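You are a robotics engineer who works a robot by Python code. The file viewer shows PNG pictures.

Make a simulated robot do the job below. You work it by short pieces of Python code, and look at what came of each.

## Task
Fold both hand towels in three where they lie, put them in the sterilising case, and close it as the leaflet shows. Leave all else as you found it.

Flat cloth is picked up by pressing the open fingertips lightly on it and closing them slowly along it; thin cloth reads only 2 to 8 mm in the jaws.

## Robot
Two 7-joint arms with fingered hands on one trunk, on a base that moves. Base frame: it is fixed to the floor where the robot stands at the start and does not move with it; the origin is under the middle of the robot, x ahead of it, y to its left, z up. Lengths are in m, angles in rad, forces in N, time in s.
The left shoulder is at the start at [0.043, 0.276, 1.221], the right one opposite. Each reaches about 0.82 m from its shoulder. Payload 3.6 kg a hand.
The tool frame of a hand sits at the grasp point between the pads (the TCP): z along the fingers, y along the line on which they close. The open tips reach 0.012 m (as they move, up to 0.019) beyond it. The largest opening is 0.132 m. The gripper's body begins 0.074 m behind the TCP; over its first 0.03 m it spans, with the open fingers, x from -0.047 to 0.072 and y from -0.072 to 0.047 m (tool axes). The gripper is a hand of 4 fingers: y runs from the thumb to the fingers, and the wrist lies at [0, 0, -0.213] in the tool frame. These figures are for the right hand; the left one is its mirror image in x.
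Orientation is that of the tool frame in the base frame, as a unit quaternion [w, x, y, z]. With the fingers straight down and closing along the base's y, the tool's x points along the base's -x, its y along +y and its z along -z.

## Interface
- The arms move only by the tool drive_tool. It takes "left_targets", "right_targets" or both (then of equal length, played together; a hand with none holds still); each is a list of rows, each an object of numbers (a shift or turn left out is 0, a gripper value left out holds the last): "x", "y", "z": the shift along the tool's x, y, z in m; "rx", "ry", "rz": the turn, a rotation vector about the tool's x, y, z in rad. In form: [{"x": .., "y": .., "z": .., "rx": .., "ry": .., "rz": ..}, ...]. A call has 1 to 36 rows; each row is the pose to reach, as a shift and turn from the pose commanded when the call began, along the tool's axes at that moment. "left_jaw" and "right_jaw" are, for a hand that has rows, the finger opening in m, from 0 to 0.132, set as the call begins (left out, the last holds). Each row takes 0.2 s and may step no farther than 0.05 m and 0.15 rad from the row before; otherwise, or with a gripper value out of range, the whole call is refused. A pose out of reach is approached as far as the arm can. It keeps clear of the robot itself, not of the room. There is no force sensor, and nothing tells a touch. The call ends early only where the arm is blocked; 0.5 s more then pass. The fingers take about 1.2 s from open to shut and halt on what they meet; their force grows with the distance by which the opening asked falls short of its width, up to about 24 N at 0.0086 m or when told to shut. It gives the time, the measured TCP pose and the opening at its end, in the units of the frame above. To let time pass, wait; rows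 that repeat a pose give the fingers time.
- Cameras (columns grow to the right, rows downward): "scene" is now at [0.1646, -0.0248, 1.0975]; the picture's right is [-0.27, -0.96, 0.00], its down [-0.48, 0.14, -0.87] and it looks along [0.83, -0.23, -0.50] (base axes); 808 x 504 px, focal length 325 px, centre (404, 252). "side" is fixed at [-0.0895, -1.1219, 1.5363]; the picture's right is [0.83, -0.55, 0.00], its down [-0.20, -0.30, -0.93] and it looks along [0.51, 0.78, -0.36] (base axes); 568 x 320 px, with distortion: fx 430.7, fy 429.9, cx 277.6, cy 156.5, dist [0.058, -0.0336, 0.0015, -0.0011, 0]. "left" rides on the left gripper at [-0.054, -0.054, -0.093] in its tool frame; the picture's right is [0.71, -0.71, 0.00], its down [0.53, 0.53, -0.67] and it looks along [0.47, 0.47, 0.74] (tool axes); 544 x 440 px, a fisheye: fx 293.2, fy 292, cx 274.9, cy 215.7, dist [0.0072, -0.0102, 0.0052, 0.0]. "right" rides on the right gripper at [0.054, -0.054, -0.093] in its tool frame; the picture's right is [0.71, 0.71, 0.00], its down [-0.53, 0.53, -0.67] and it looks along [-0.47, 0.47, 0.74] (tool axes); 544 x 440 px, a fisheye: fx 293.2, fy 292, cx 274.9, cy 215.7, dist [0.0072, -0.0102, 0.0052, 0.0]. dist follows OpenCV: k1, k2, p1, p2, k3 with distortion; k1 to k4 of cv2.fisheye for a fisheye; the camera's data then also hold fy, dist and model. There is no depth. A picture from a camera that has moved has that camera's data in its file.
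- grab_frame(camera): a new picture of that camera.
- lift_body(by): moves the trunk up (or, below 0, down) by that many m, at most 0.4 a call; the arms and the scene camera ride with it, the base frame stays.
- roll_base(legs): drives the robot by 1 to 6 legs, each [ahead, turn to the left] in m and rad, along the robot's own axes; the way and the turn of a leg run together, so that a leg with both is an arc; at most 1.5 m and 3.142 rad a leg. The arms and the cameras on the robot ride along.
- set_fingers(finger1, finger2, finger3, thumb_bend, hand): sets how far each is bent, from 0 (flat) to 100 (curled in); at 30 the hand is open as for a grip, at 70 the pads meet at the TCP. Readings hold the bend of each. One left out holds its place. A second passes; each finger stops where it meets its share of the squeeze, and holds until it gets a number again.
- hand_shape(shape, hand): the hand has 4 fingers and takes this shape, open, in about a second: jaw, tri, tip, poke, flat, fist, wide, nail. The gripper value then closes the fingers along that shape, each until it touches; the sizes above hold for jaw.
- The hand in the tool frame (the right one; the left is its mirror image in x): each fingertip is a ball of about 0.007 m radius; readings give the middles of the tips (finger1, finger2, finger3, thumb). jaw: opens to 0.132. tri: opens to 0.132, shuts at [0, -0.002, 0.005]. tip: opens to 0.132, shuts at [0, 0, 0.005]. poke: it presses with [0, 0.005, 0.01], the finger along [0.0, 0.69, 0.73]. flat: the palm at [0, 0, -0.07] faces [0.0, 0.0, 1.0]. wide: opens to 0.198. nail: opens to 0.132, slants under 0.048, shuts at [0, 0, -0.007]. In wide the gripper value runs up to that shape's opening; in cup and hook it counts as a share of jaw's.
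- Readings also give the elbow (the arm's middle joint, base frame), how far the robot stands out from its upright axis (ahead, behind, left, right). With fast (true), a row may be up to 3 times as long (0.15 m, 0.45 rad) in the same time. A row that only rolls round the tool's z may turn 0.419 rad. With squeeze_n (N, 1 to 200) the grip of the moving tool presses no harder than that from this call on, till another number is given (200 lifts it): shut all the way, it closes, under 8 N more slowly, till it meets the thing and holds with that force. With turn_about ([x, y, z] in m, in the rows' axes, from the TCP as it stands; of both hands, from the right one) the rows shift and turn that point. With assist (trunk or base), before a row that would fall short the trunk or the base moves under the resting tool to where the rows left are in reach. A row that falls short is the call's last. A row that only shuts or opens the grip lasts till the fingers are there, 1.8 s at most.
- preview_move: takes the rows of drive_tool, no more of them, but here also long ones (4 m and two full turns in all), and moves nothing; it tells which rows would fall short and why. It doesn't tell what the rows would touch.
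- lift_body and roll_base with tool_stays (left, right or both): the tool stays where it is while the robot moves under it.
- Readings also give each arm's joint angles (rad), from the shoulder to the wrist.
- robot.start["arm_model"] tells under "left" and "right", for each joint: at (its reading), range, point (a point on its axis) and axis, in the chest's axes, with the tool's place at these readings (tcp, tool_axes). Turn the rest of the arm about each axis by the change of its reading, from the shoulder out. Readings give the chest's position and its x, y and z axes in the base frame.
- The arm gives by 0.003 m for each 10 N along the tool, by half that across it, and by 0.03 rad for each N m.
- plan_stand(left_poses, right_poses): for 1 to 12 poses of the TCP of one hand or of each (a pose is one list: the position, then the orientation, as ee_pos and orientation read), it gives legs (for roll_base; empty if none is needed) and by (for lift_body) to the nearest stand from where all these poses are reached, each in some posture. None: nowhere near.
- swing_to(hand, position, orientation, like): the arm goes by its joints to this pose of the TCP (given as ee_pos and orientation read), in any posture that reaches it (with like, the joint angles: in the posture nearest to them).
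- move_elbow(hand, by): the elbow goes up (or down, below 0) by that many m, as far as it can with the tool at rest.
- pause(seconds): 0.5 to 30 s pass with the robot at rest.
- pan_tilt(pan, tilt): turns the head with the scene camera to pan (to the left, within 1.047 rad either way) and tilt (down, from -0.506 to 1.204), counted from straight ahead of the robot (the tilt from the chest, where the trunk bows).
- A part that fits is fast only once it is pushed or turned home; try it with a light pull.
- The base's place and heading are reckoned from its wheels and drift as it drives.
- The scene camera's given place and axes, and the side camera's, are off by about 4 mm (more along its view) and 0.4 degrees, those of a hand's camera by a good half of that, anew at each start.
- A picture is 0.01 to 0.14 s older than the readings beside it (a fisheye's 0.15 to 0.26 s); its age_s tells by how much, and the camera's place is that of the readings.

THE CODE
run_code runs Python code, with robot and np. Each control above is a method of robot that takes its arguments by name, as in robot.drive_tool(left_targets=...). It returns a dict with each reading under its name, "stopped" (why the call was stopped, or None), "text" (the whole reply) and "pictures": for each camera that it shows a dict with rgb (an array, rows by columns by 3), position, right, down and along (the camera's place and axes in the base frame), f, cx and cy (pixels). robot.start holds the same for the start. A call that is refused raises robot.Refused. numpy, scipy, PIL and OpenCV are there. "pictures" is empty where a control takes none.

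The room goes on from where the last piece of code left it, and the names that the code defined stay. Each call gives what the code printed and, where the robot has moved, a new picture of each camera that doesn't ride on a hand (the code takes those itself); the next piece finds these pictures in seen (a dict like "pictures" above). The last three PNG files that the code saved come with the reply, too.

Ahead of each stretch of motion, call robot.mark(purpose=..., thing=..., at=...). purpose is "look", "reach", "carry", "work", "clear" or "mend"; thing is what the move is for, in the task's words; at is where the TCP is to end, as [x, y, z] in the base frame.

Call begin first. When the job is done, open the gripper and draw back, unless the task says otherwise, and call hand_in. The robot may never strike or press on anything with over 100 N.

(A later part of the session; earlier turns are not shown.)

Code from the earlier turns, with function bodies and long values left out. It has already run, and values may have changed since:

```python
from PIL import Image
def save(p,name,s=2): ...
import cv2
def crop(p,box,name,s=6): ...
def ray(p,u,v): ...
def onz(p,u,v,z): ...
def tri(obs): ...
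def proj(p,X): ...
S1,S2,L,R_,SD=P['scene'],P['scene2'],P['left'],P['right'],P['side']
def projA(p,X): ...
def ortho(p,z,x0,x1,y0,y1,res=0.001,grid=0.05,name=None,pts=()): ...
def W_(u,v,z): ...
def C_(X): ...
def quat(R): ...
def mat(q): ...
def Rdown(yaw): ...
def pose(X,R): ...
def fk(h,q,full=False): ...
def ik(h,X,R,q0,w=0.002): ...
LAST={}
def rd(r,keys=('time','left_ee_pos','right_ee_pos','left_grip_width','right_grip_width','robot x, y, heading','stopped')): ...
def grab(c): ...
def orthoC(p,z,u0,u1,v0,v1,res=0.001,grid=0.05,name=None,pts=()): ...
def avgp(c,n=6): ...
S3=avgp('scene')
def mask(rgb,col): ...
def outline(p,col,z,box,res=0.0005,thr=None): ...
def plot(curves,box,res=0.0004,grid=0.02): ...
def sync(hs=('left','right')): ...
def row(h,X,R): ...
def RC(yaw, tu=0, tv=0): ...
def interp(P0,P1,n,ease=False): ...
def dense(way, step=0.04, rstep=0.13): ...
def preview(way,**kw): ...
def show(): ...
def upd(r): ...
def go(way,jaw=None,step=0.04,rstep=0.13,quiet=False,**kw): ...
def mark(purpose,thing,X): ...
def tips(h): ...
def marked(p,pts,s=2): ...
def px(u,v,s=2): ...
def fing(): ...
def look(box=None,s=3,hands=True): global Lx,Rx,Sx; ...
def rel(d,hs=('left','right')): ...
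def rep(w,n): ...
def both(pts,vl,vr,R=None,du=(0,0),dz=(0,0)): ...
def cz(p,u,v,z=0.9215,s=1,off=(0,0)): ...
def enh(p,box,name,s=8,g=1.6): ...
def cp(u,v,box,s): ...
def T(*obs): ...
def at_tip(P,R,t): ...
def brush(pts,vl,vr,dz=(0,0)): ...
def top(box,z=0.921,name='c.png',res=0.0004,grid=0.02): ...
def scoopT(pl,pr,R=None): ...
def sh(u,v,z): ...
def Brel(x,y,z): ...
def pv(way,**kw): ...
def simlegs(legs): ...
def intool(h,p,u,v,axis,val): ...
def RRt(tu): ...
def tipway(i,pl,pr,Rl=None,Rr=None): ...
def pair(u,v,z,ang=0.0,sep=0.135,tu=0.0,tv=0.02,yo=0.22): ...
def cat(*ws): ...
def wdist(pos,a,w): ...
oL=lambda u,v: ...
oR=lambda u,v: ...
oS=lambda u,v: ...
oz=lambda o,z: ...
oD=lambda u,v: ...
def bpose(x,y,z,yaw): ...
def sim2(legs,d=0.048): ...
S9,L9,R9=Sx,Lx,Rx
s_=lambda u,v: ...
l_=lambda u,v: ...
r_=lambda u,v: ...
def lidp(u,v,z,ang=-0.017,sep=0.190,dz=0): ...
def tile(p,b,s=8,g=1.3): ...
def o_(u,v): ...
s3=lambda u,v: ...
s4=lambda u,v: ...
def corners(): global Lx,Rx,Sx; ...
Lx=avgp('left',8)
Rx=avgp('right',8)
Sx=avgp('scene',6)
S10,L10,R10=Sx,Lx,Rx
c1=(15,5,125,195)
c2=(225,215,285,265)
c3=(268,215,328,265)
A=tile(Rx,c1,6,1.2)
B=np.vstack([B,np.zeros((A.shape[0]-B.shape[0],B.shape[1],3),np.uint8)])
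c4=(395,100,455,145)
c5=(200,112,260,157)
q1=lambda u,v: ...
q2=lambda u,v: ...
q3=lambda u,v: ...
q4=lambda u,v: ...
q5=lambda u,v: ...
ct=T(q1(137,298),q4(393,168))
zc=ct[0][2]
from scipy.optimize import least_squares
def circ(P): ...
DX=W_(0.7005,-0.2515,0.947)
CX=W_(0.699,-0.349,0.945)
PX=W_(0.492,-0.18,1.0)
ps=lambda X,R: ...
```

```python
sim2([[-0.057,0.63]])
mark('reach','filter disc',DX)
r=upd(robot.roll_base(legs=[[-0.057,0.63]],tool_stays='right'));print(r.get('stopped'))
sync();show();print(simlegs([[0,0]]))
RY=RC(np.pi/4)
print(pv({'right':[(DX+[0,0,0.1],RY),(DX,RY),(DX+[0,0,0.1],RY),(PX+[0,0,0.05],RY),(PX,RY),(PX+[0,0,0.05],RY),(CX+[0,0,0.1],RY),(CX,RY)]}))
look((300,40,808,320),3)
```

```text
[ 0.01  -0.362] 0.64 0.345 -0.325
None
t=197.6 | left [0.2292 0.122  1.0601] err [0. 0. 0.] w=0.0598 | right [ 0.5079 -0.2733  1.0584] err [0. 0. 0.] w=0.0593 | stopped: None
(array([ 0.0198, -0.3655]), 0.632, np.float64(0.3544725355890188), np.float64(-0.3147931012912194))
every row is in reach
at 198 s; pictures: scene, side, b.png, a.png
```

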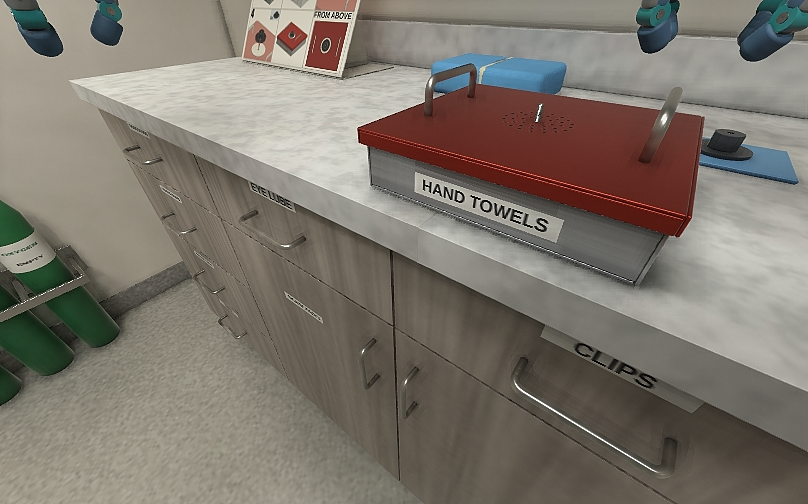

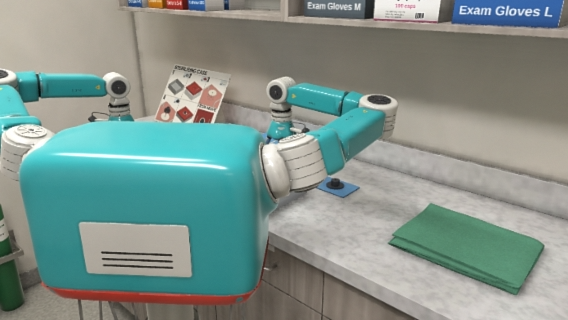

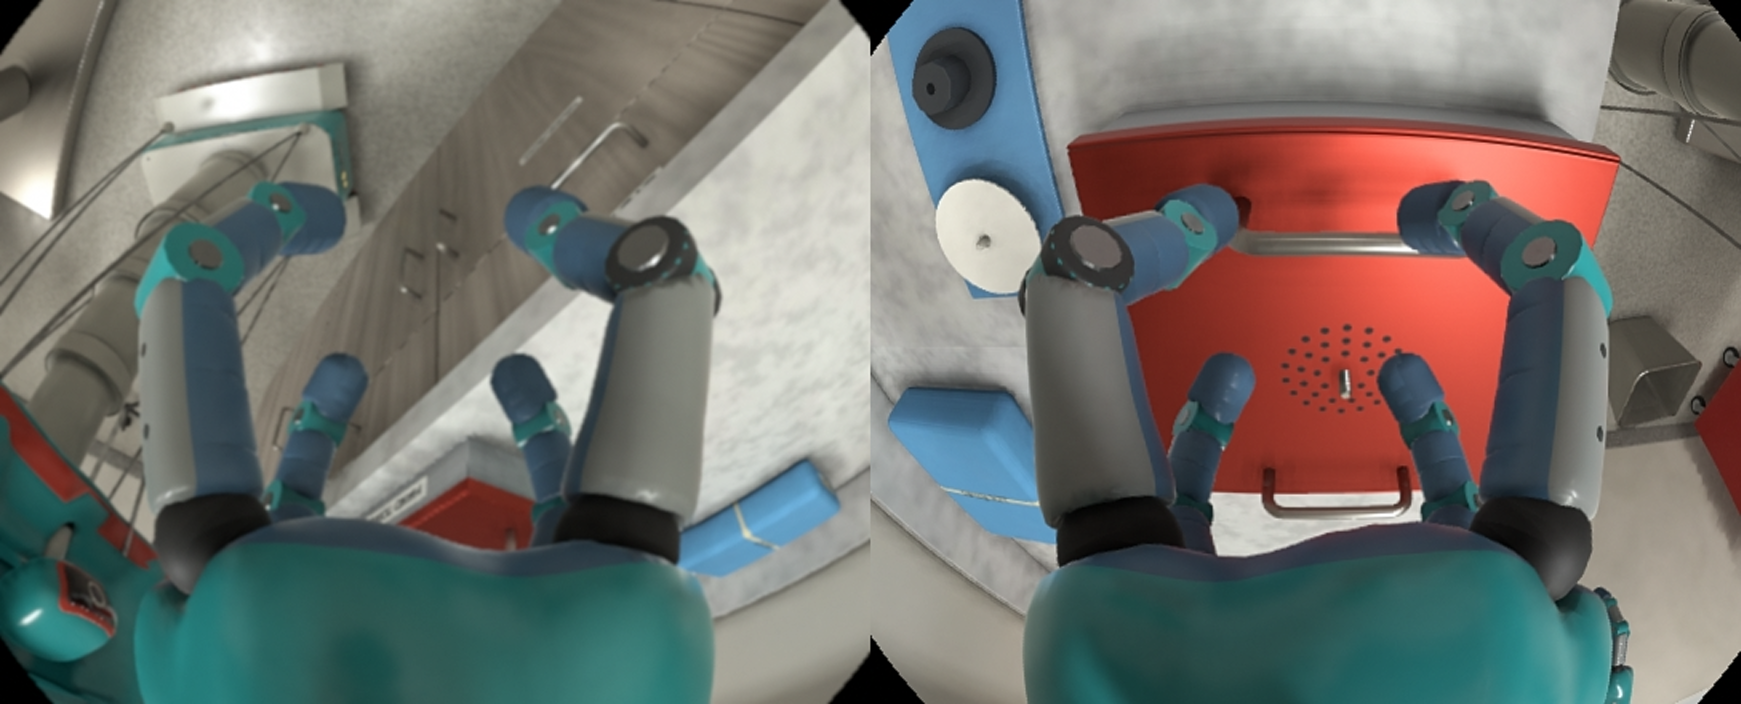

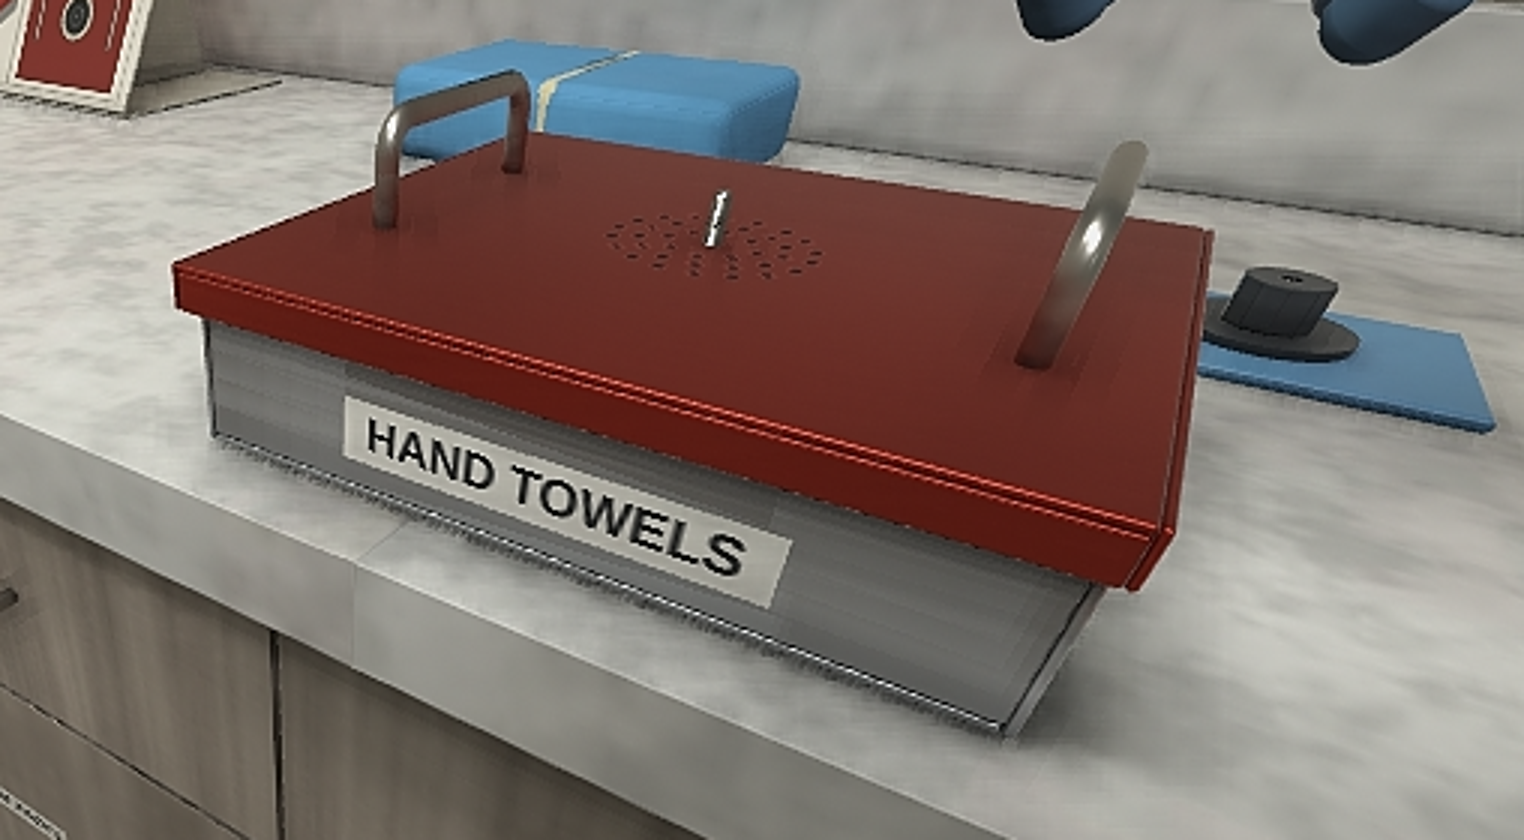

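```python
R11=avgp('right',8);S11=avgp('scene',6)
w={'right':[(W_(0.62,-0.262,1.05),RY),(W_(0.68,-0.254,1.025),RY),(W_(0.7005,-0.2515,0.99),RY)]}
go(w,jaw=0.104)
R12=avgp('right',8)
Image.fromarray(cv2.resize(R12['rgb'],None,fx=2.5,fy=2.5,interpolation=cv2.INTER_CUBIC)).save('a.png')
print(LAST['right_fingertips'])
```

```text
t=199.4 | left [0.2292 0.1221 1.06  ] err [ 0.      0.0001 -0.0001] w=0.0598 | right [ 0.7009 -0.2511  0.9906] err [0.0004 0.0004 0.0006] w=0.1032 | stopped: None
[[0.0574, -0.0002, 0.005], [-0.0002, 0.0576, 0.0055], [-0.0579, -0.0005, 0.0051], [0.0003, -0.0581, 0.0051]]
at 199 s; pictures: scene, side, a.png
```

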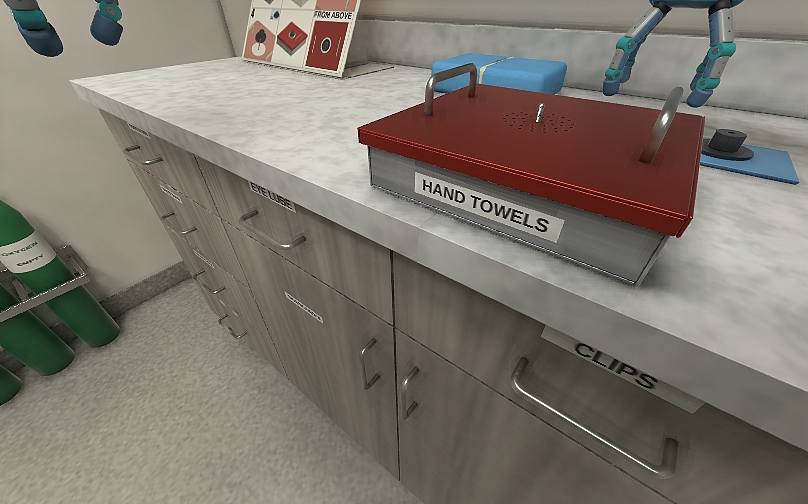

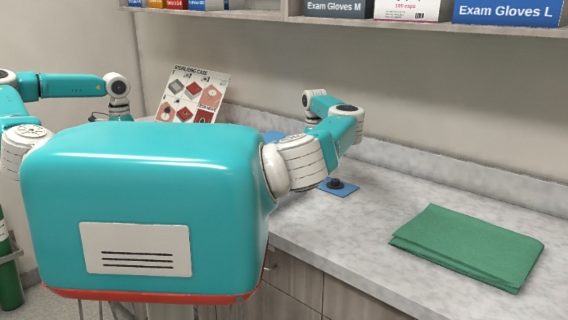

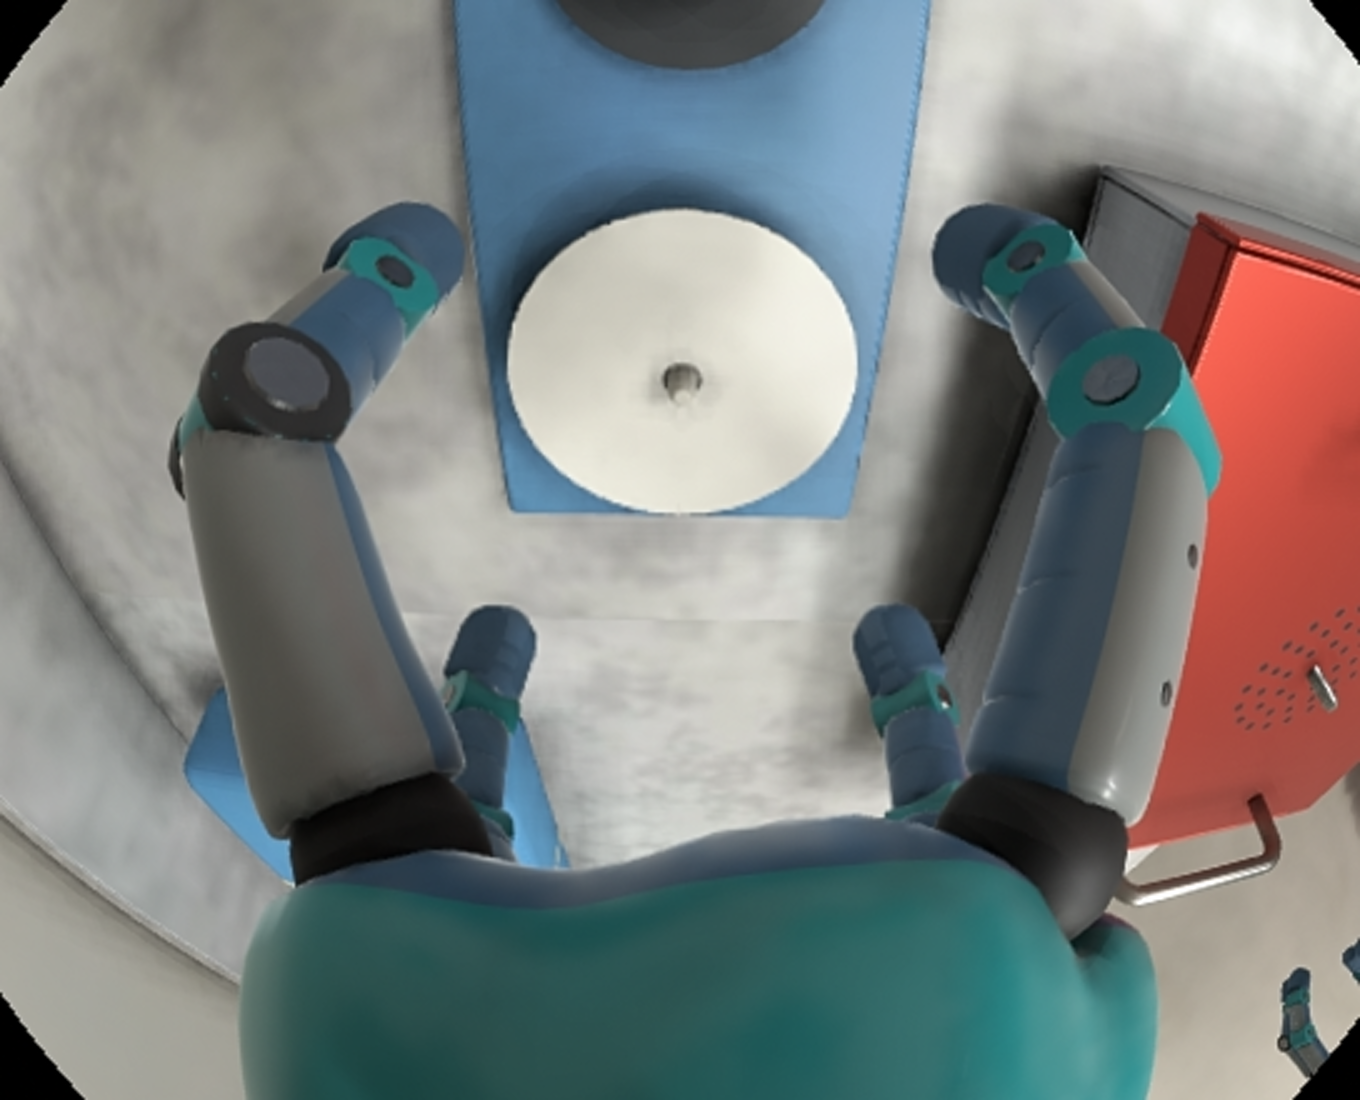

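```python
def disc_edge(p,seed,thr=None):
    a=p['rgb'].astype(float)
    big=cv2.resize(a,None,fx=4,fy=4,interpolation=cv2.INTER_CUBIC)
    c=big[int(seed[1]*4),int(seed[0]*4)]
    m=((big[...,0]-big[...,2])>4)&(big[...,0]>0.72*c[0]) if thr is None else thr(big,c)
    n,lab=cv2.connectedComponents(cv2.morphologyEx(m.astype(np.uint8),cv2.MORPH_OPEN,np.ones((5,5),np.uint8)))
    k=lab[int(seed[1]*4),int(seed[0]*4)]
    cs,_=cv2.findContours((lab==k).astype(np.uint8),cv2.RETR_CCOMP,cv2.CHAIN_APPROX_NONE)
    cs=sorted(cs,key=len,reverse=True)
    return [(cc[:,0,:]+0.5)/4-0.5 for cc in cs]
print(R12['rgb'][120,270],R12['rgb'][75,270],R12['rgb'][215,270],R11['rgb'][130,65],R11['rgb'][150,35])
thr=lambda big,c:(big[...,0]>0.5*(c[0]+130))&(big[...,0]>big[...,2])
e12=disc_edge(R12,(270,120),lambda big,c:(big[...,0]>170)&(big[...,0]-big[...,2]>3))[0]
e12=e12[(e12[:,1]<200)]
def rcirc(P):
    P=np.array(P);s=least_squares(lambda x:np.hypot(P[:,0]-x[0],P[:,1]-x[1])-x[2],[*np.median(P[:,:2],0),0.04],loss='cauchy',f_scale=0.0004);return np.round(s.x,4),round(float(np.median(np.abs(s.fun))),5)
man11=((300,640),(200,679),(153,792),(188,927),(290,1034),(420,1072),(548,893),(520,793),(420,686))
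Image.fromarray(np.hstack([tile(R11,c1,6,1.0),tile(R12,(245,125,300,220),12,1.0)])).save('a.png')
for z in (0.936,0.939,0.942,0.945):
    print(z,rcirc([oz((R12,*q),z) for q in e12[::10]]),circ([oz((R11,*cp(*q,c1,6)),z) for q in man11]))
print(len(e12),e12.min(0),e12.max(0))
```

```text
[206 204 192] [ 58  82 101] [177 176 171] [226 223 210] [188 186 177]
0.936 (array([ 0.7087, -0.2393,  0.0469]), 0.00423) (array([ 0.7062, -0.2447,  0.0415]), np.float64(0.0008))
0.939 (array([ 0.7037, -0.2466,  0.0396]), 0.0001) (array([ 0.7034, -0.2462,  0.0409]), np.float64(0.0007))
0.942 (array([ 0.7036, -0.2483,  0.0388]), 0.0001) (array([ 0.7006, -0.2477,  0.0403]), np.float64(0.0007))
0.945 (array([ 0.7036, -0.25  ,  0.038 ]), 0.0001) (array([ 0.6979, -0.2491,  0.0398]), np.float64(0.0007))
1640 [151.625  83.625] [340.875 199.875]
at 199 s; pictures: a.png
```

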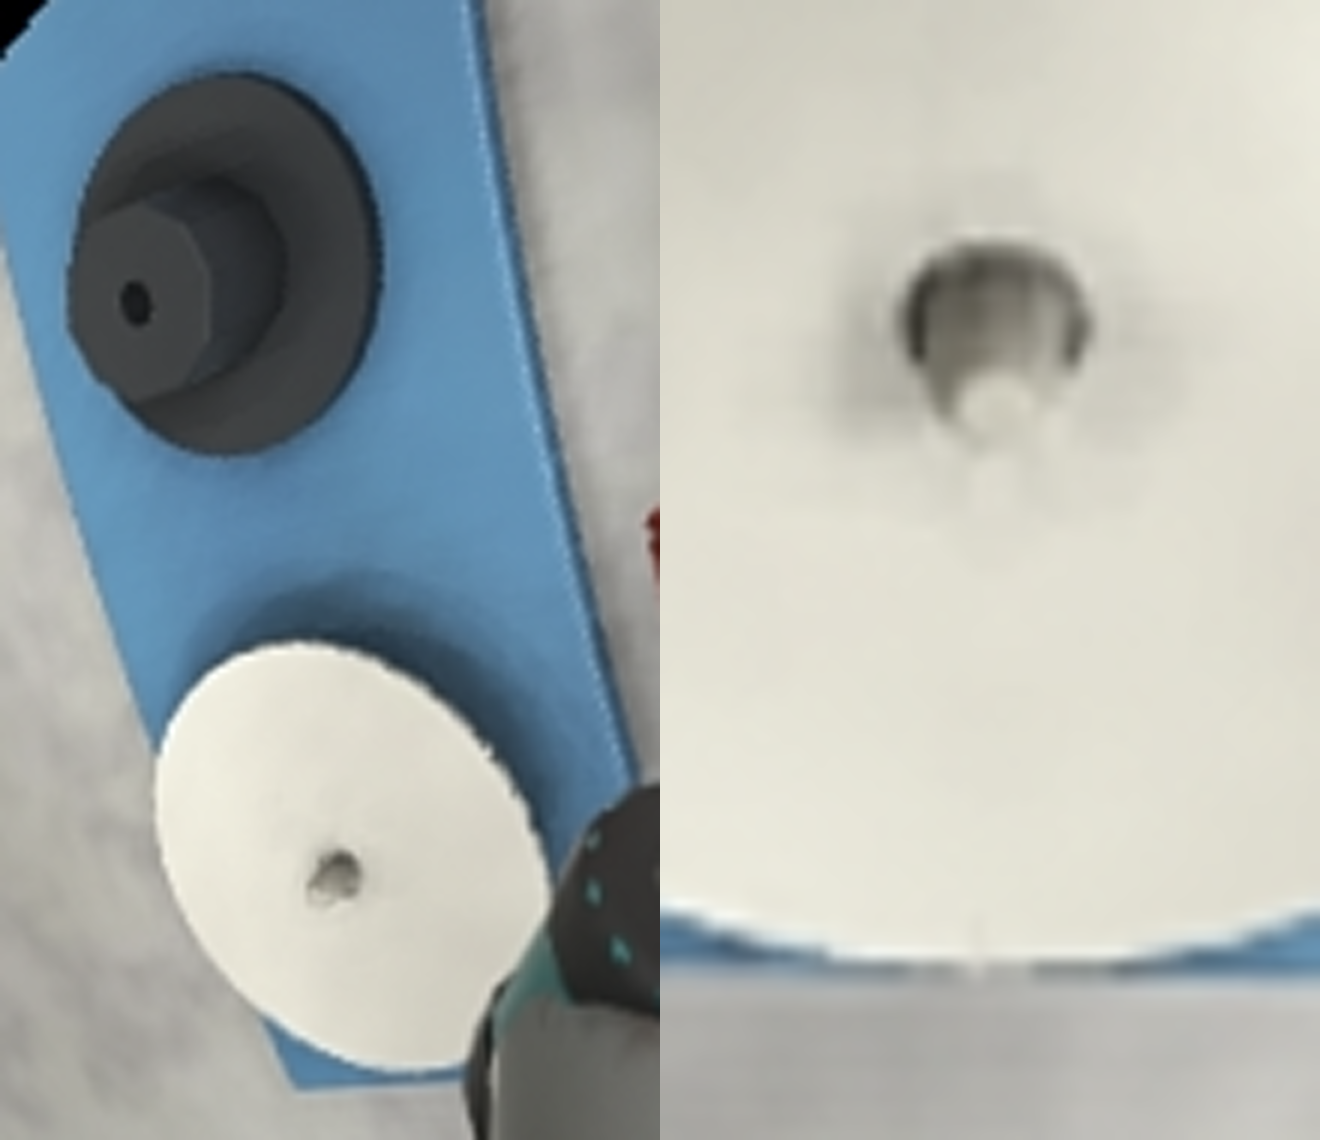

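```python
DX=W_(0.7033,-0.2462,0.9425)
mark('reach','filter disc',DX)
go({'right':[(DX+[0,0,0.02],RY),(DX,RY)]},jaw=0.094)
R13=avgp('right',8)
Image.fromarray(cv2.resize(R13['rgb'],None,fx=2.5,fy=2.5,interpolation=cv2.INTER_CUBIC)).save('a.png')
orthoC(R13,0.9385,0.64,0.77,-0.31,-0.18,res=0.00015,grid=0.01,name='b.png',pts=[C_(t) for t in tips('right')]+[C_(LAST['right_ee_pos'])])
print(np.array([C_(t) for t in tips('right')]))
```

```text
t=200.4 | left [0.2291 0.122  1.0601] err [-0.0001 -0.0001  0.    ] w=0.0598 | right [ 0.7032 -0.2468  0.943 ] err [-0.0001 -0.0006  0.0005] w=0.0901 | stopped: None
[[ 0.6671 -0.2827  0.937 ]
 [ 0.6672 -0.2112  0.9363]
 [ 0.7388 -0.2099  0.9371]
 [ 0.7403 -0.2847  0.9375]]
at 200 s; pictures: scene, side, a.png, b.png
```

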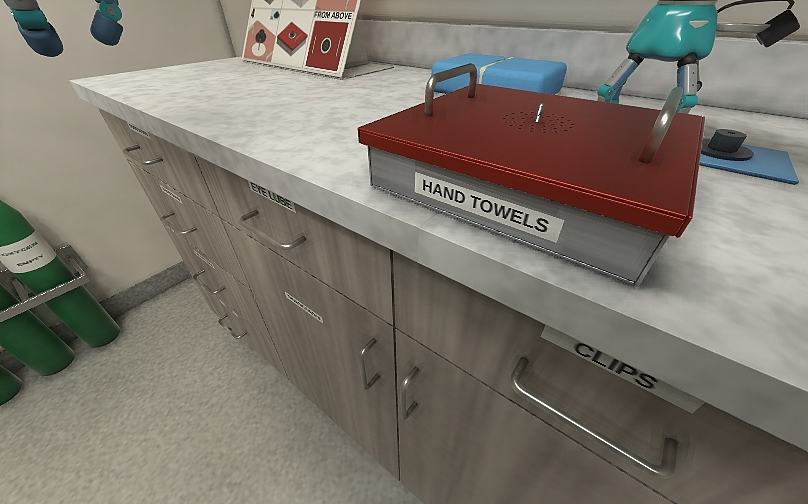

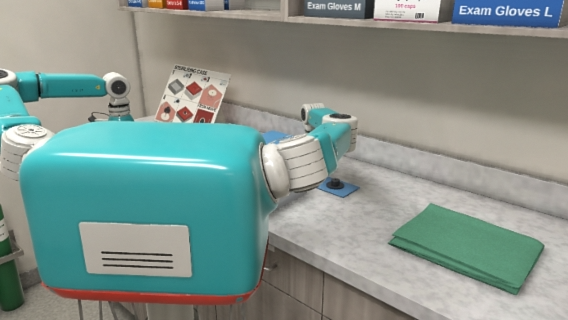

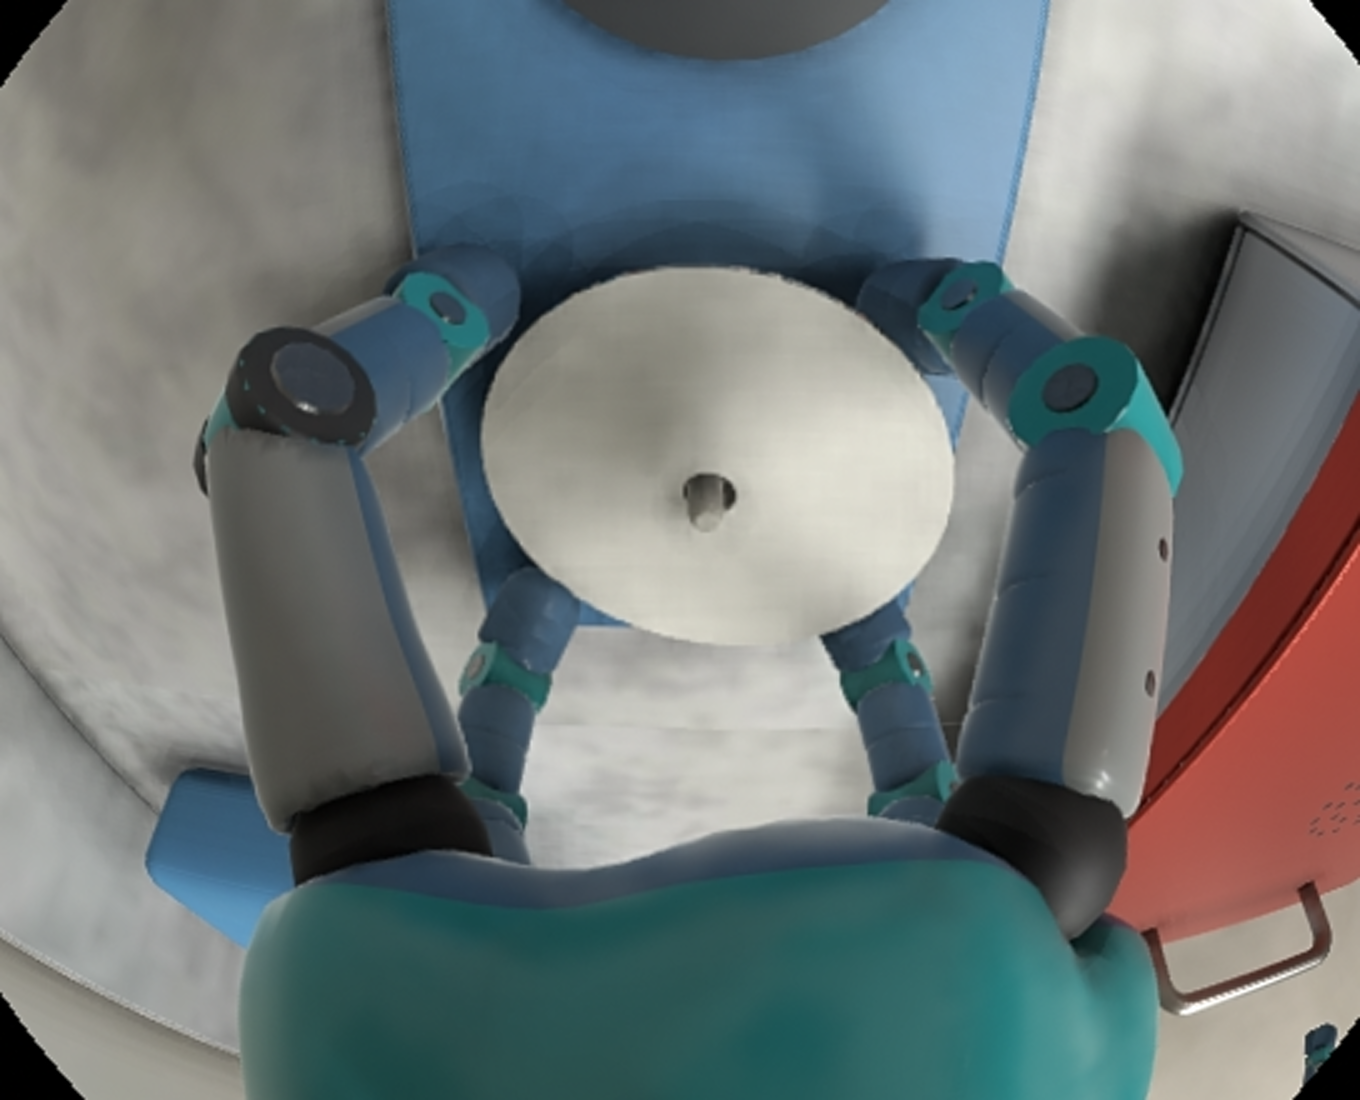

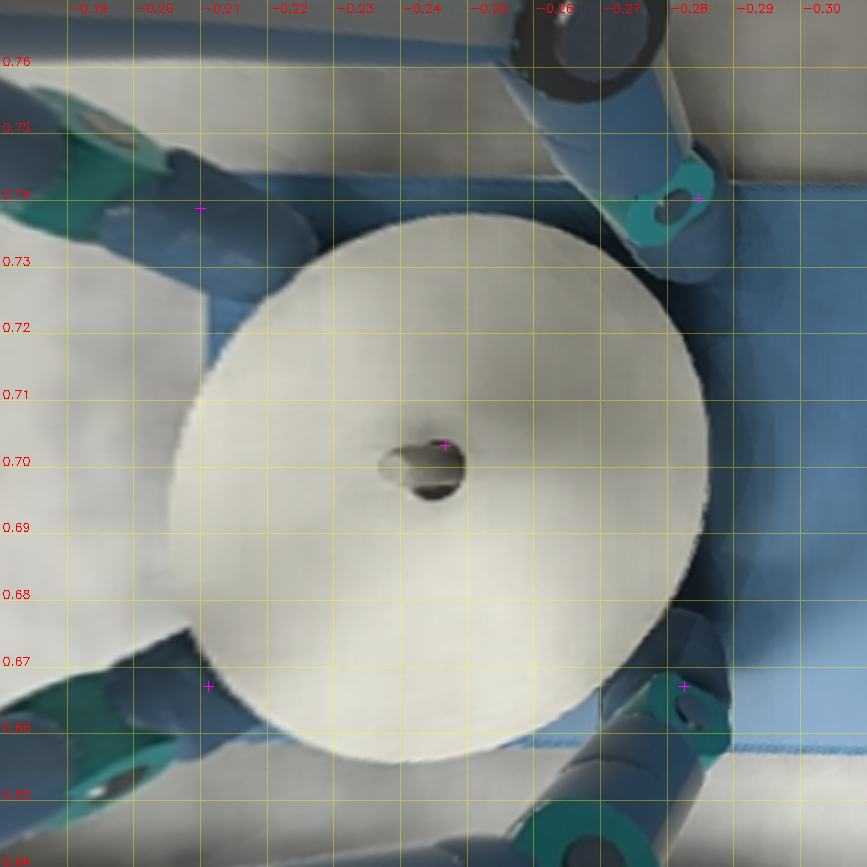

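```python
r=robot.grab_frame(camera='right');print(r['text'][:300]);print({k:v for k,v in r['pictures']['right'].items() if k!='rgb'})
R13=avgp('right',8)
Image.fromarray(cv2.resize(R13['rgb'],None,fx=2.5,fy=2.5,interpolation=cv2.INTER_CUBIC)).save('a.png')
orthoC(R13,0.9385,0.64,0.77,-0.31,-0.18,res=0.00015,grid=0.01,name='b.png',pts=[C_(t) for t in tips('right')]+[C_(LAST['right_ee_pos'])])
SD=avgp('side',4);crop(SD,(290,150,380,210),'c.png',14)
```

```text
taken
{'position': array([ 0.7616, -0.135 ,  1.0371]), 'right': array([-0.967 , -0.2549, -0.0044]), 'down': array([-0.1929,  0.7203,  0.6662]), 'along': array([-0.1667,  0.6451, -0.7458]), 'f': 293.2, 'cx': 274.9, 'cy': 215.7, 'fy': 292.0, 'dist': array([ 0.0072, -0.0102,  0.0052,  0.    ]), 'model': 'fisheye', 'age_s': 0.165}
at 200 s; pictures: a.png, b.png, c.png
```

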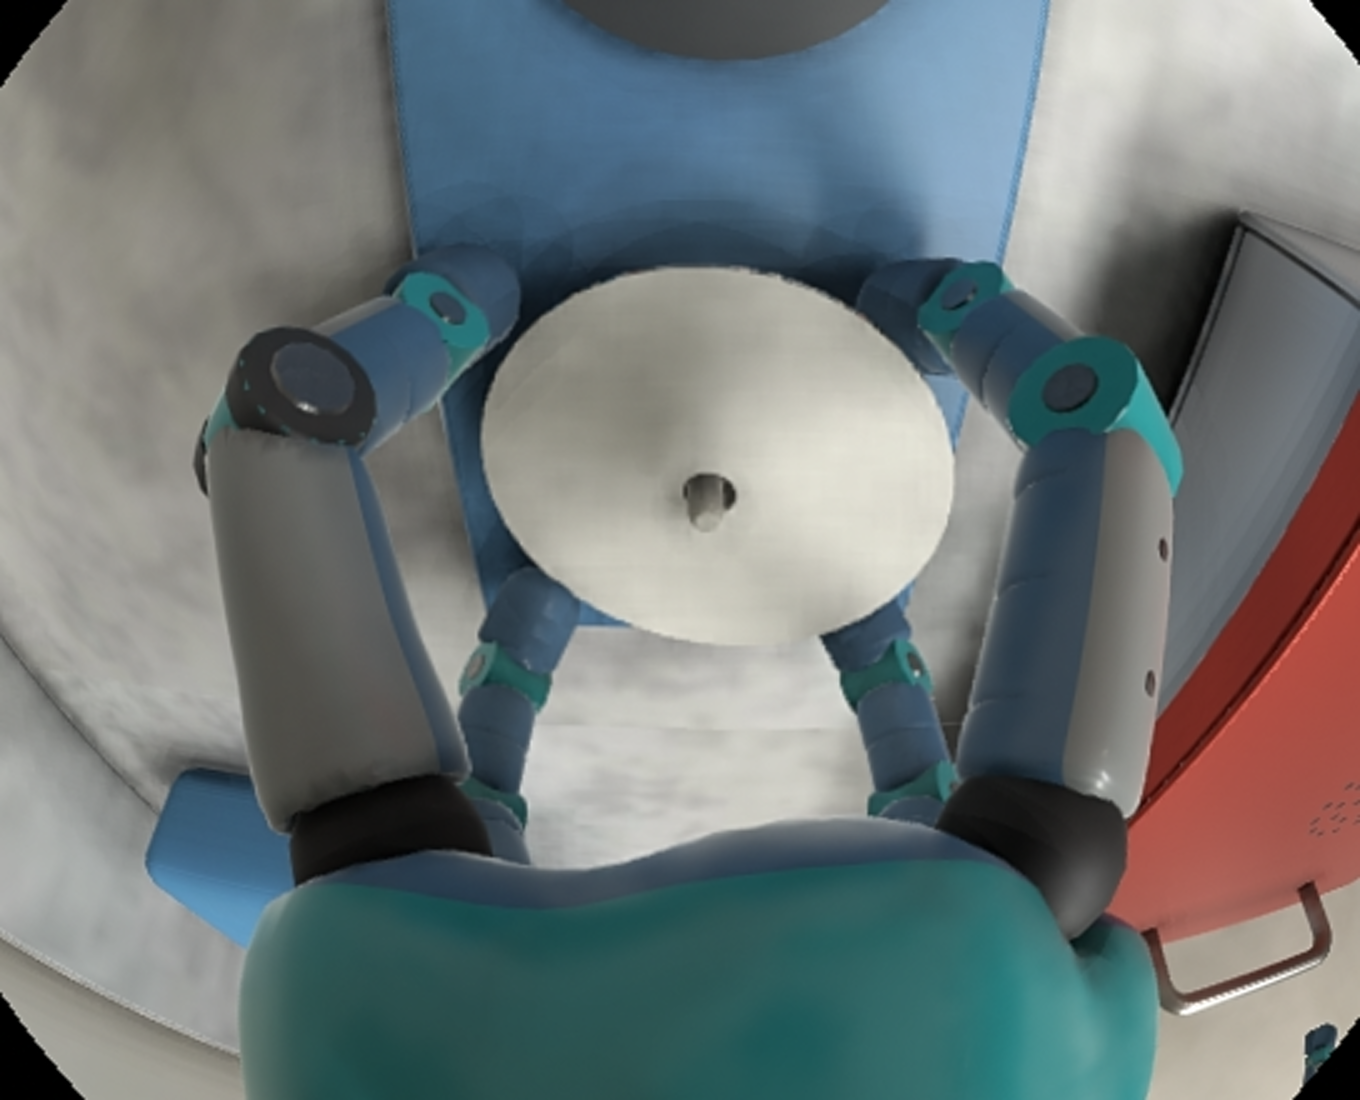

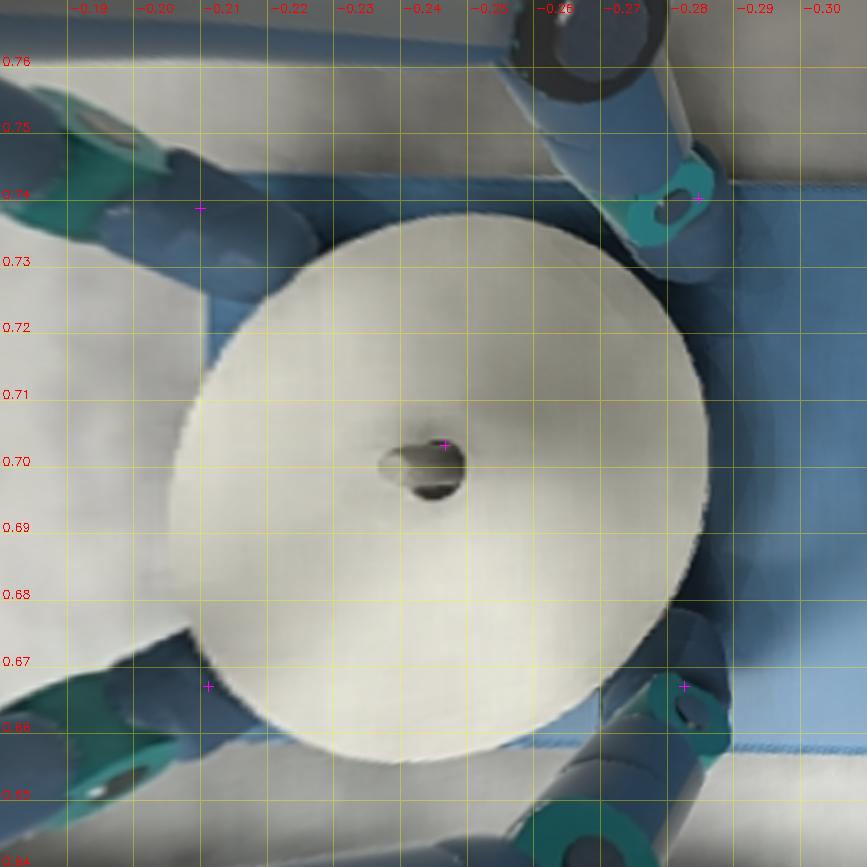

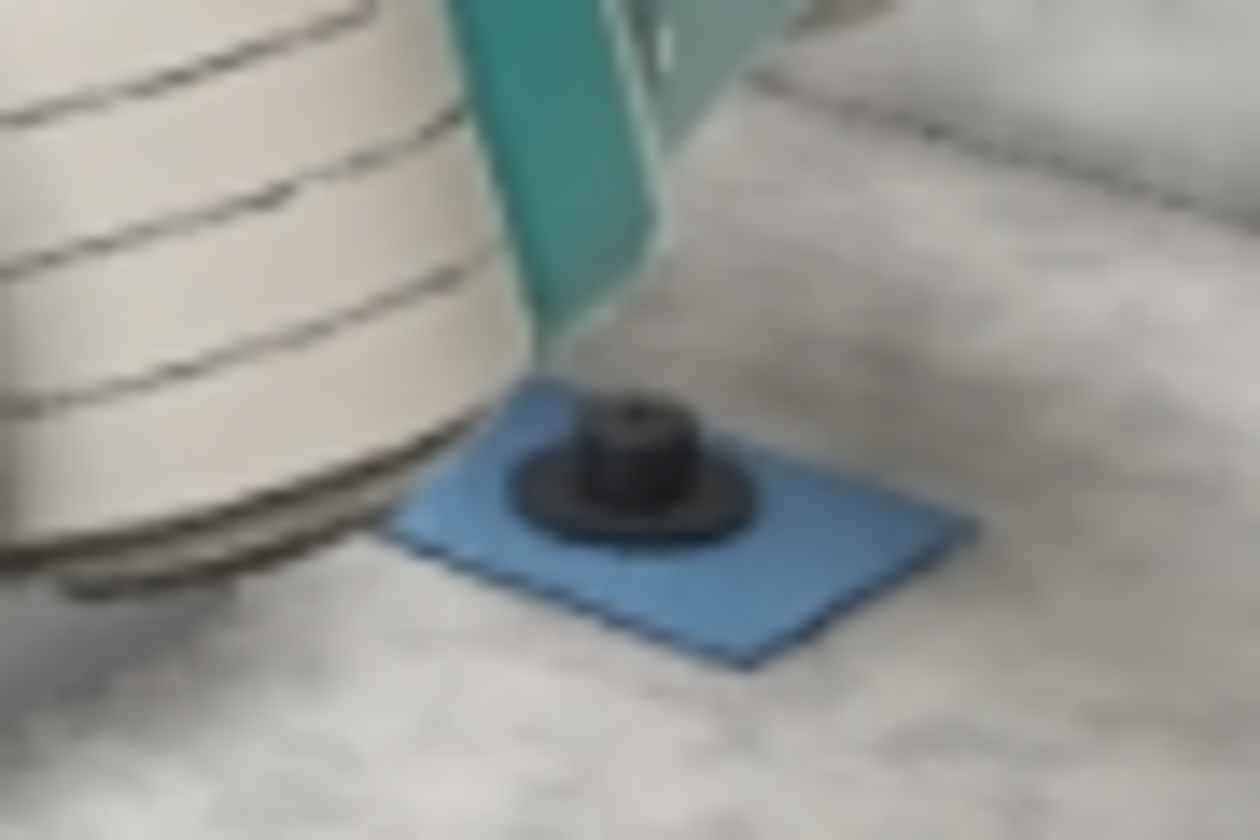

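```python
def fit3(p,pts,r=0.04,x0=(0.70,-0.247,0.942)):
    def f(x):
        n=W_(x[3],x[4],1.0);n=n/np.linalg.norm(n);c=W_(*x[:3]);out=[]
        for q in pts:
            o=np.array(p['position']);d=onz(p,q[0],q[1],0.5)-o
            t=(c-o)@n/(d@n);out.append(np.linalg.norm(o+t*d-c)-r)
        return np.array(out)
    s=least_squares(f,[*x0,0,0],loss='cauchy',f_scale=0.0003,x_scale=[1,1,1,20,20]);return np.round(s.x,4),round(float(np.median(np.abs(s.fun))),5)
def edge_pts(p,cx,cy,rmin,rmax,n=72):
    a=p['rgb'].astype(np.float32);g=a[...,0]
    out=[]
    for t in np.linspace(0,2*np.pi,n,endpoint=False):
        rr=np.arange(rmin,rmax,0.2);xs=(cx+rr*np.cos(t)).astype(np.float32);ys=(cy+rr*np.sin(t)).astype(np.float32)
        pr=cv2.remap(g,xs[None],ys[None],cv2.INTER_CUBIC)[0];d=pr[5:]-pr[:-5]
        ks=np.where(d<-22)[0]
        if len(ks):
            k=ks[0];k2=k+np.argmin(d[k:k+12]);out.append((xs[k2+2]+0.1*np.cos(t),ys[k2+2]+0.1*np.sin(t)))
    return out
P13=edge_pts(R13,287,183,55,105);P12=edge_pts(R12,273,144,45,80)
print(len(P13),fit3(R13,P13));print(len(P12),fit3(R12,P12))
print(C_(R12['position']),R12['age_s'],C_(R13['position']),C_(R12['along']),C_(R13['along']))
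print(oz((R12,*px(510,512,2.5)),0.923),oz((R12,*px(848,517,2.5)),0.923),oz((R13,*px(389,5,2.5)),0.923),oz((R13,*px(1048,5,2.5)),0.923),oz((R13,*px(600,626,2.5)),0.923))
print('peg top',T((R12,*cp(995-660,408,(245,125,300,220),12)),(R13,*px(706,520,2.5))),T((R11,*cp(322,890,c1,6)),(R13,*px(706,520,2.5))))
```

```text
66 (array([ 0.6996, -0.2479,  0.9416,  0.1537,  0.0332]), 0.00011)
72 (array([ 0.7035, -0.247 ,  0.9403, -0.0073,  0.0064]), 8e-05)
[ 0.7017 -0.3282  1.0864] 0.166 [ 0.7029 -0.3227  1.0371] [ 0.0006  0.6654 -0.7466] [ 0.0014  0.6663 -0.7458]
[ 0.7543 -0.1932  0.923 ] [ 0.6547 -0.1921  0.923 ] [ 0.7477 -0.3273  0.923 ] [ 0.6492 -0.3296  0.923 ] [ 0.7238 -0.1934  0.923 ]
peg top (array([ 0.7018, -0.247 ,  0.9479]), [0.0016, 0.0016]) (array([ 0.7002, -0.2479,  0.9485]), [0.0001, 0.0001])
at 200 s; pictures: none, as the robot has not moved
```

```python
DX=W_(0.6999,-0.2474,0.9447)
go({'right':[(DX,RY),(DX,RY)]},jaw=0.096)
R14=avgp('right',8)
P14=edge_pts(R14,275,183,55,105);print(len(P14),fit3(R14,P14))
Image.fromarray(cv2.resize(R14['rgb'],None,fx=2.5,fy=2.5,interpolation=cv2.INTER_CUBIC)).save('a.png')
print(np.array([C_(t) for t in tips('right')]))
```

```text
t=201.1 | left [0.2291 0.122  1.0601] err [-0.0001 -0.0001  0.    ] w=0.0598 | right [ 0.6995 -0.2465  0.9453] err [-0.0004  0.0009  0.0006] w=0.0948 | stopped: None
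72 (array([ 0.6989, -0.2476,  0.9397, -0.0019,  0.0005]), 9e-05)
[[ 0.6611 -0.2857  0.9394]
 [ 0.6614 -0.2085  0.9386]
 [ 0.7379 -0.2079  0.9399]
 [ 0.7381 -0.285   0.9396]]
at 201 s; pictures: scene, side, a.png
```

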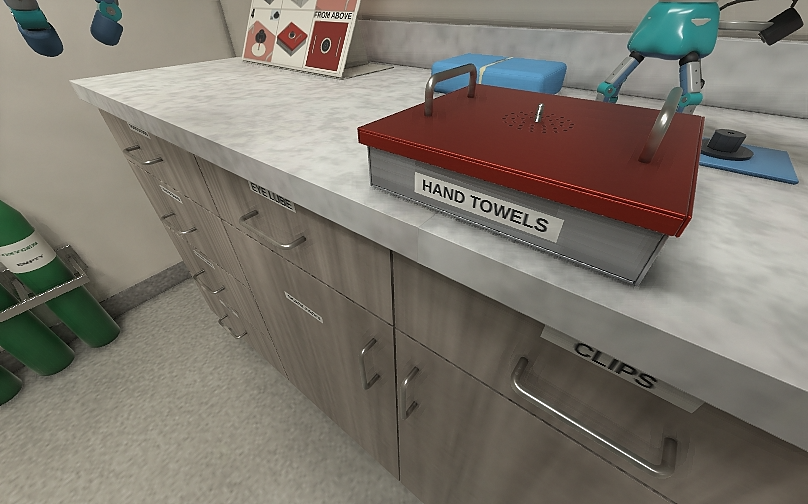

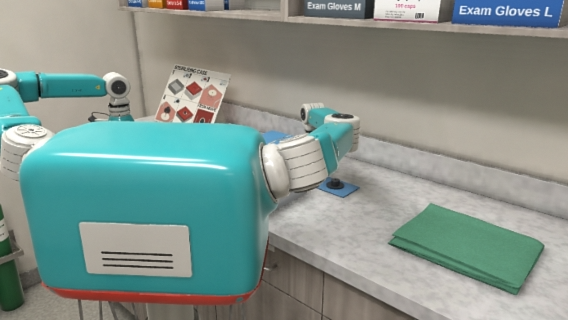

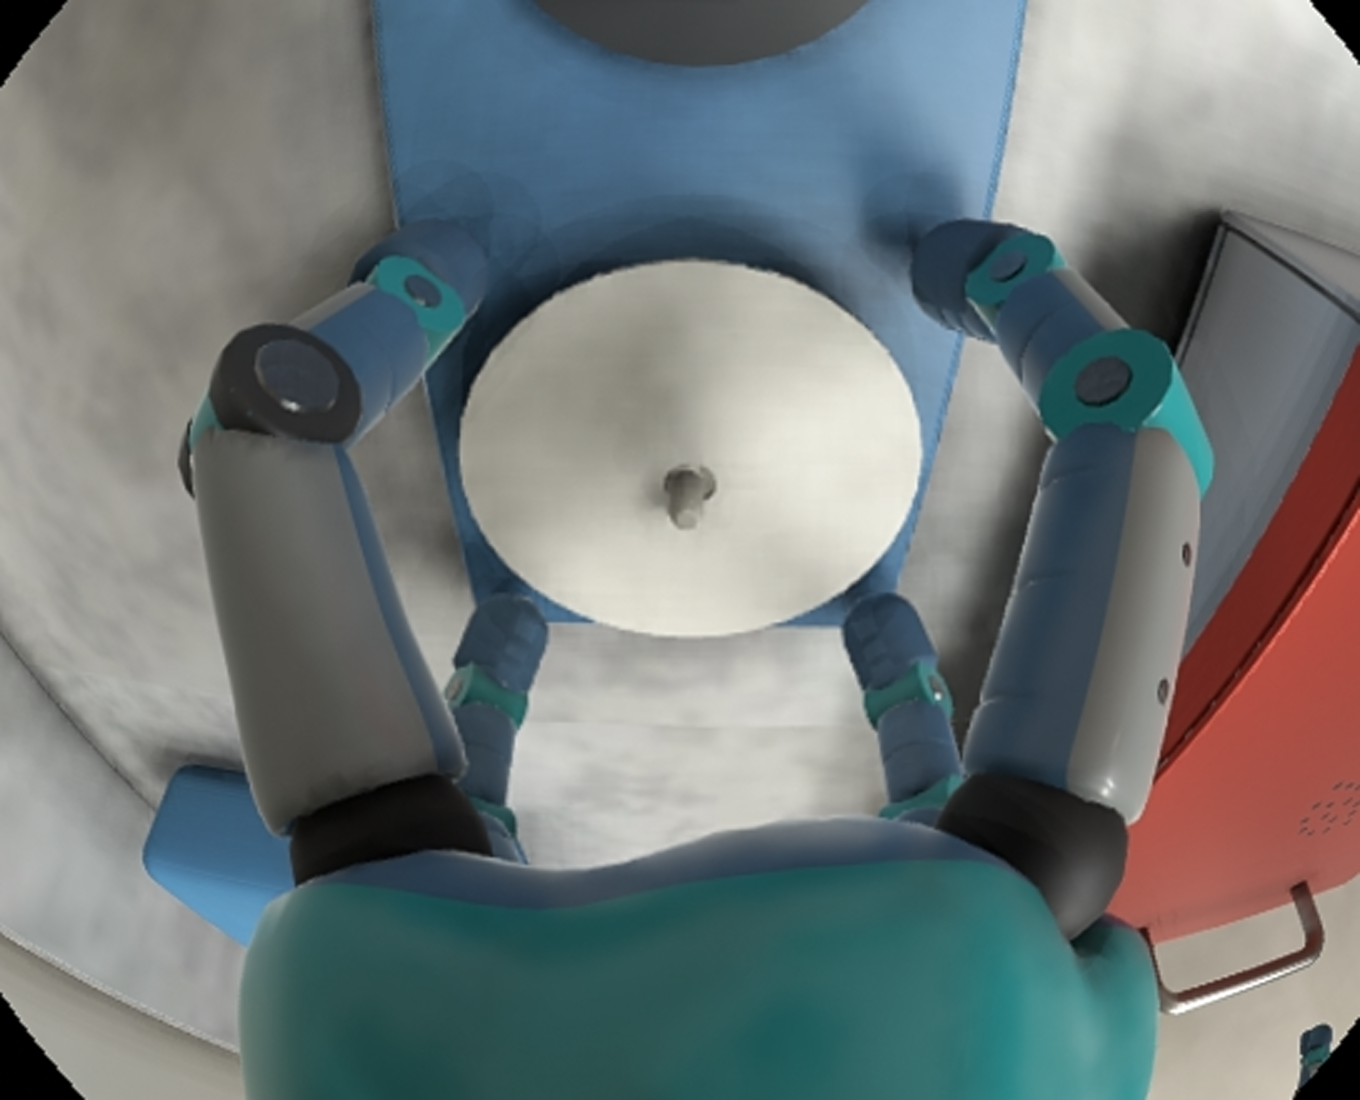

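```python
DX=W_(0.6996,-0.2482,0.9440)
go({'right':[(DX,RY)]},jaw=0.075,squeeze_n=6,quiet=True)
r=upd(robot.drive_tool(right_targets=[{}],right_jaw=0.075));show()
R14=avgp('right',8)
P14=edge_pts(R14,275,183,55,105);print(len(P14),fit3(R14,P14))
Image.fromarray(cv2.resize(R14['rgb'],None,fx=2.5,fy=2.5,interpolation=cv2.INTER_CUBIC)).save('a.png')
print(np.array([C_(t) for t in tips('right')]),LAST['right_fingertips'])
```

```text
t=202.4 | left [0.2291 0.1218 1.0601] err [-0.0001 -0.0002  0.    ] w=0.0598 | right [ 0.6987 -0.2476  0.9449] err [-0.0009  0.0006  0.0009] w=0.0655 | stopped: None
36 (array([ 0.7   , -0.2455,  0.9473, -0.027 , -0.5225]), 9e-05)
[[ 0.6732 -0.2742  0.9409]
 [ 0.673  -0.2221  0.9405]
 [ 0.7247 -0.2212  0.9415]
 [ 0.7285 -0.2766  0.9403]] [[0.0369, -0.0007, 0.004], [0.0001, 0.0362, 0.0041], [-0.037, 0.0002, 0.0034], [-0.0004, -0.0416, 0.0049]]
at 203 s; pictures: scene, side, a.png
```

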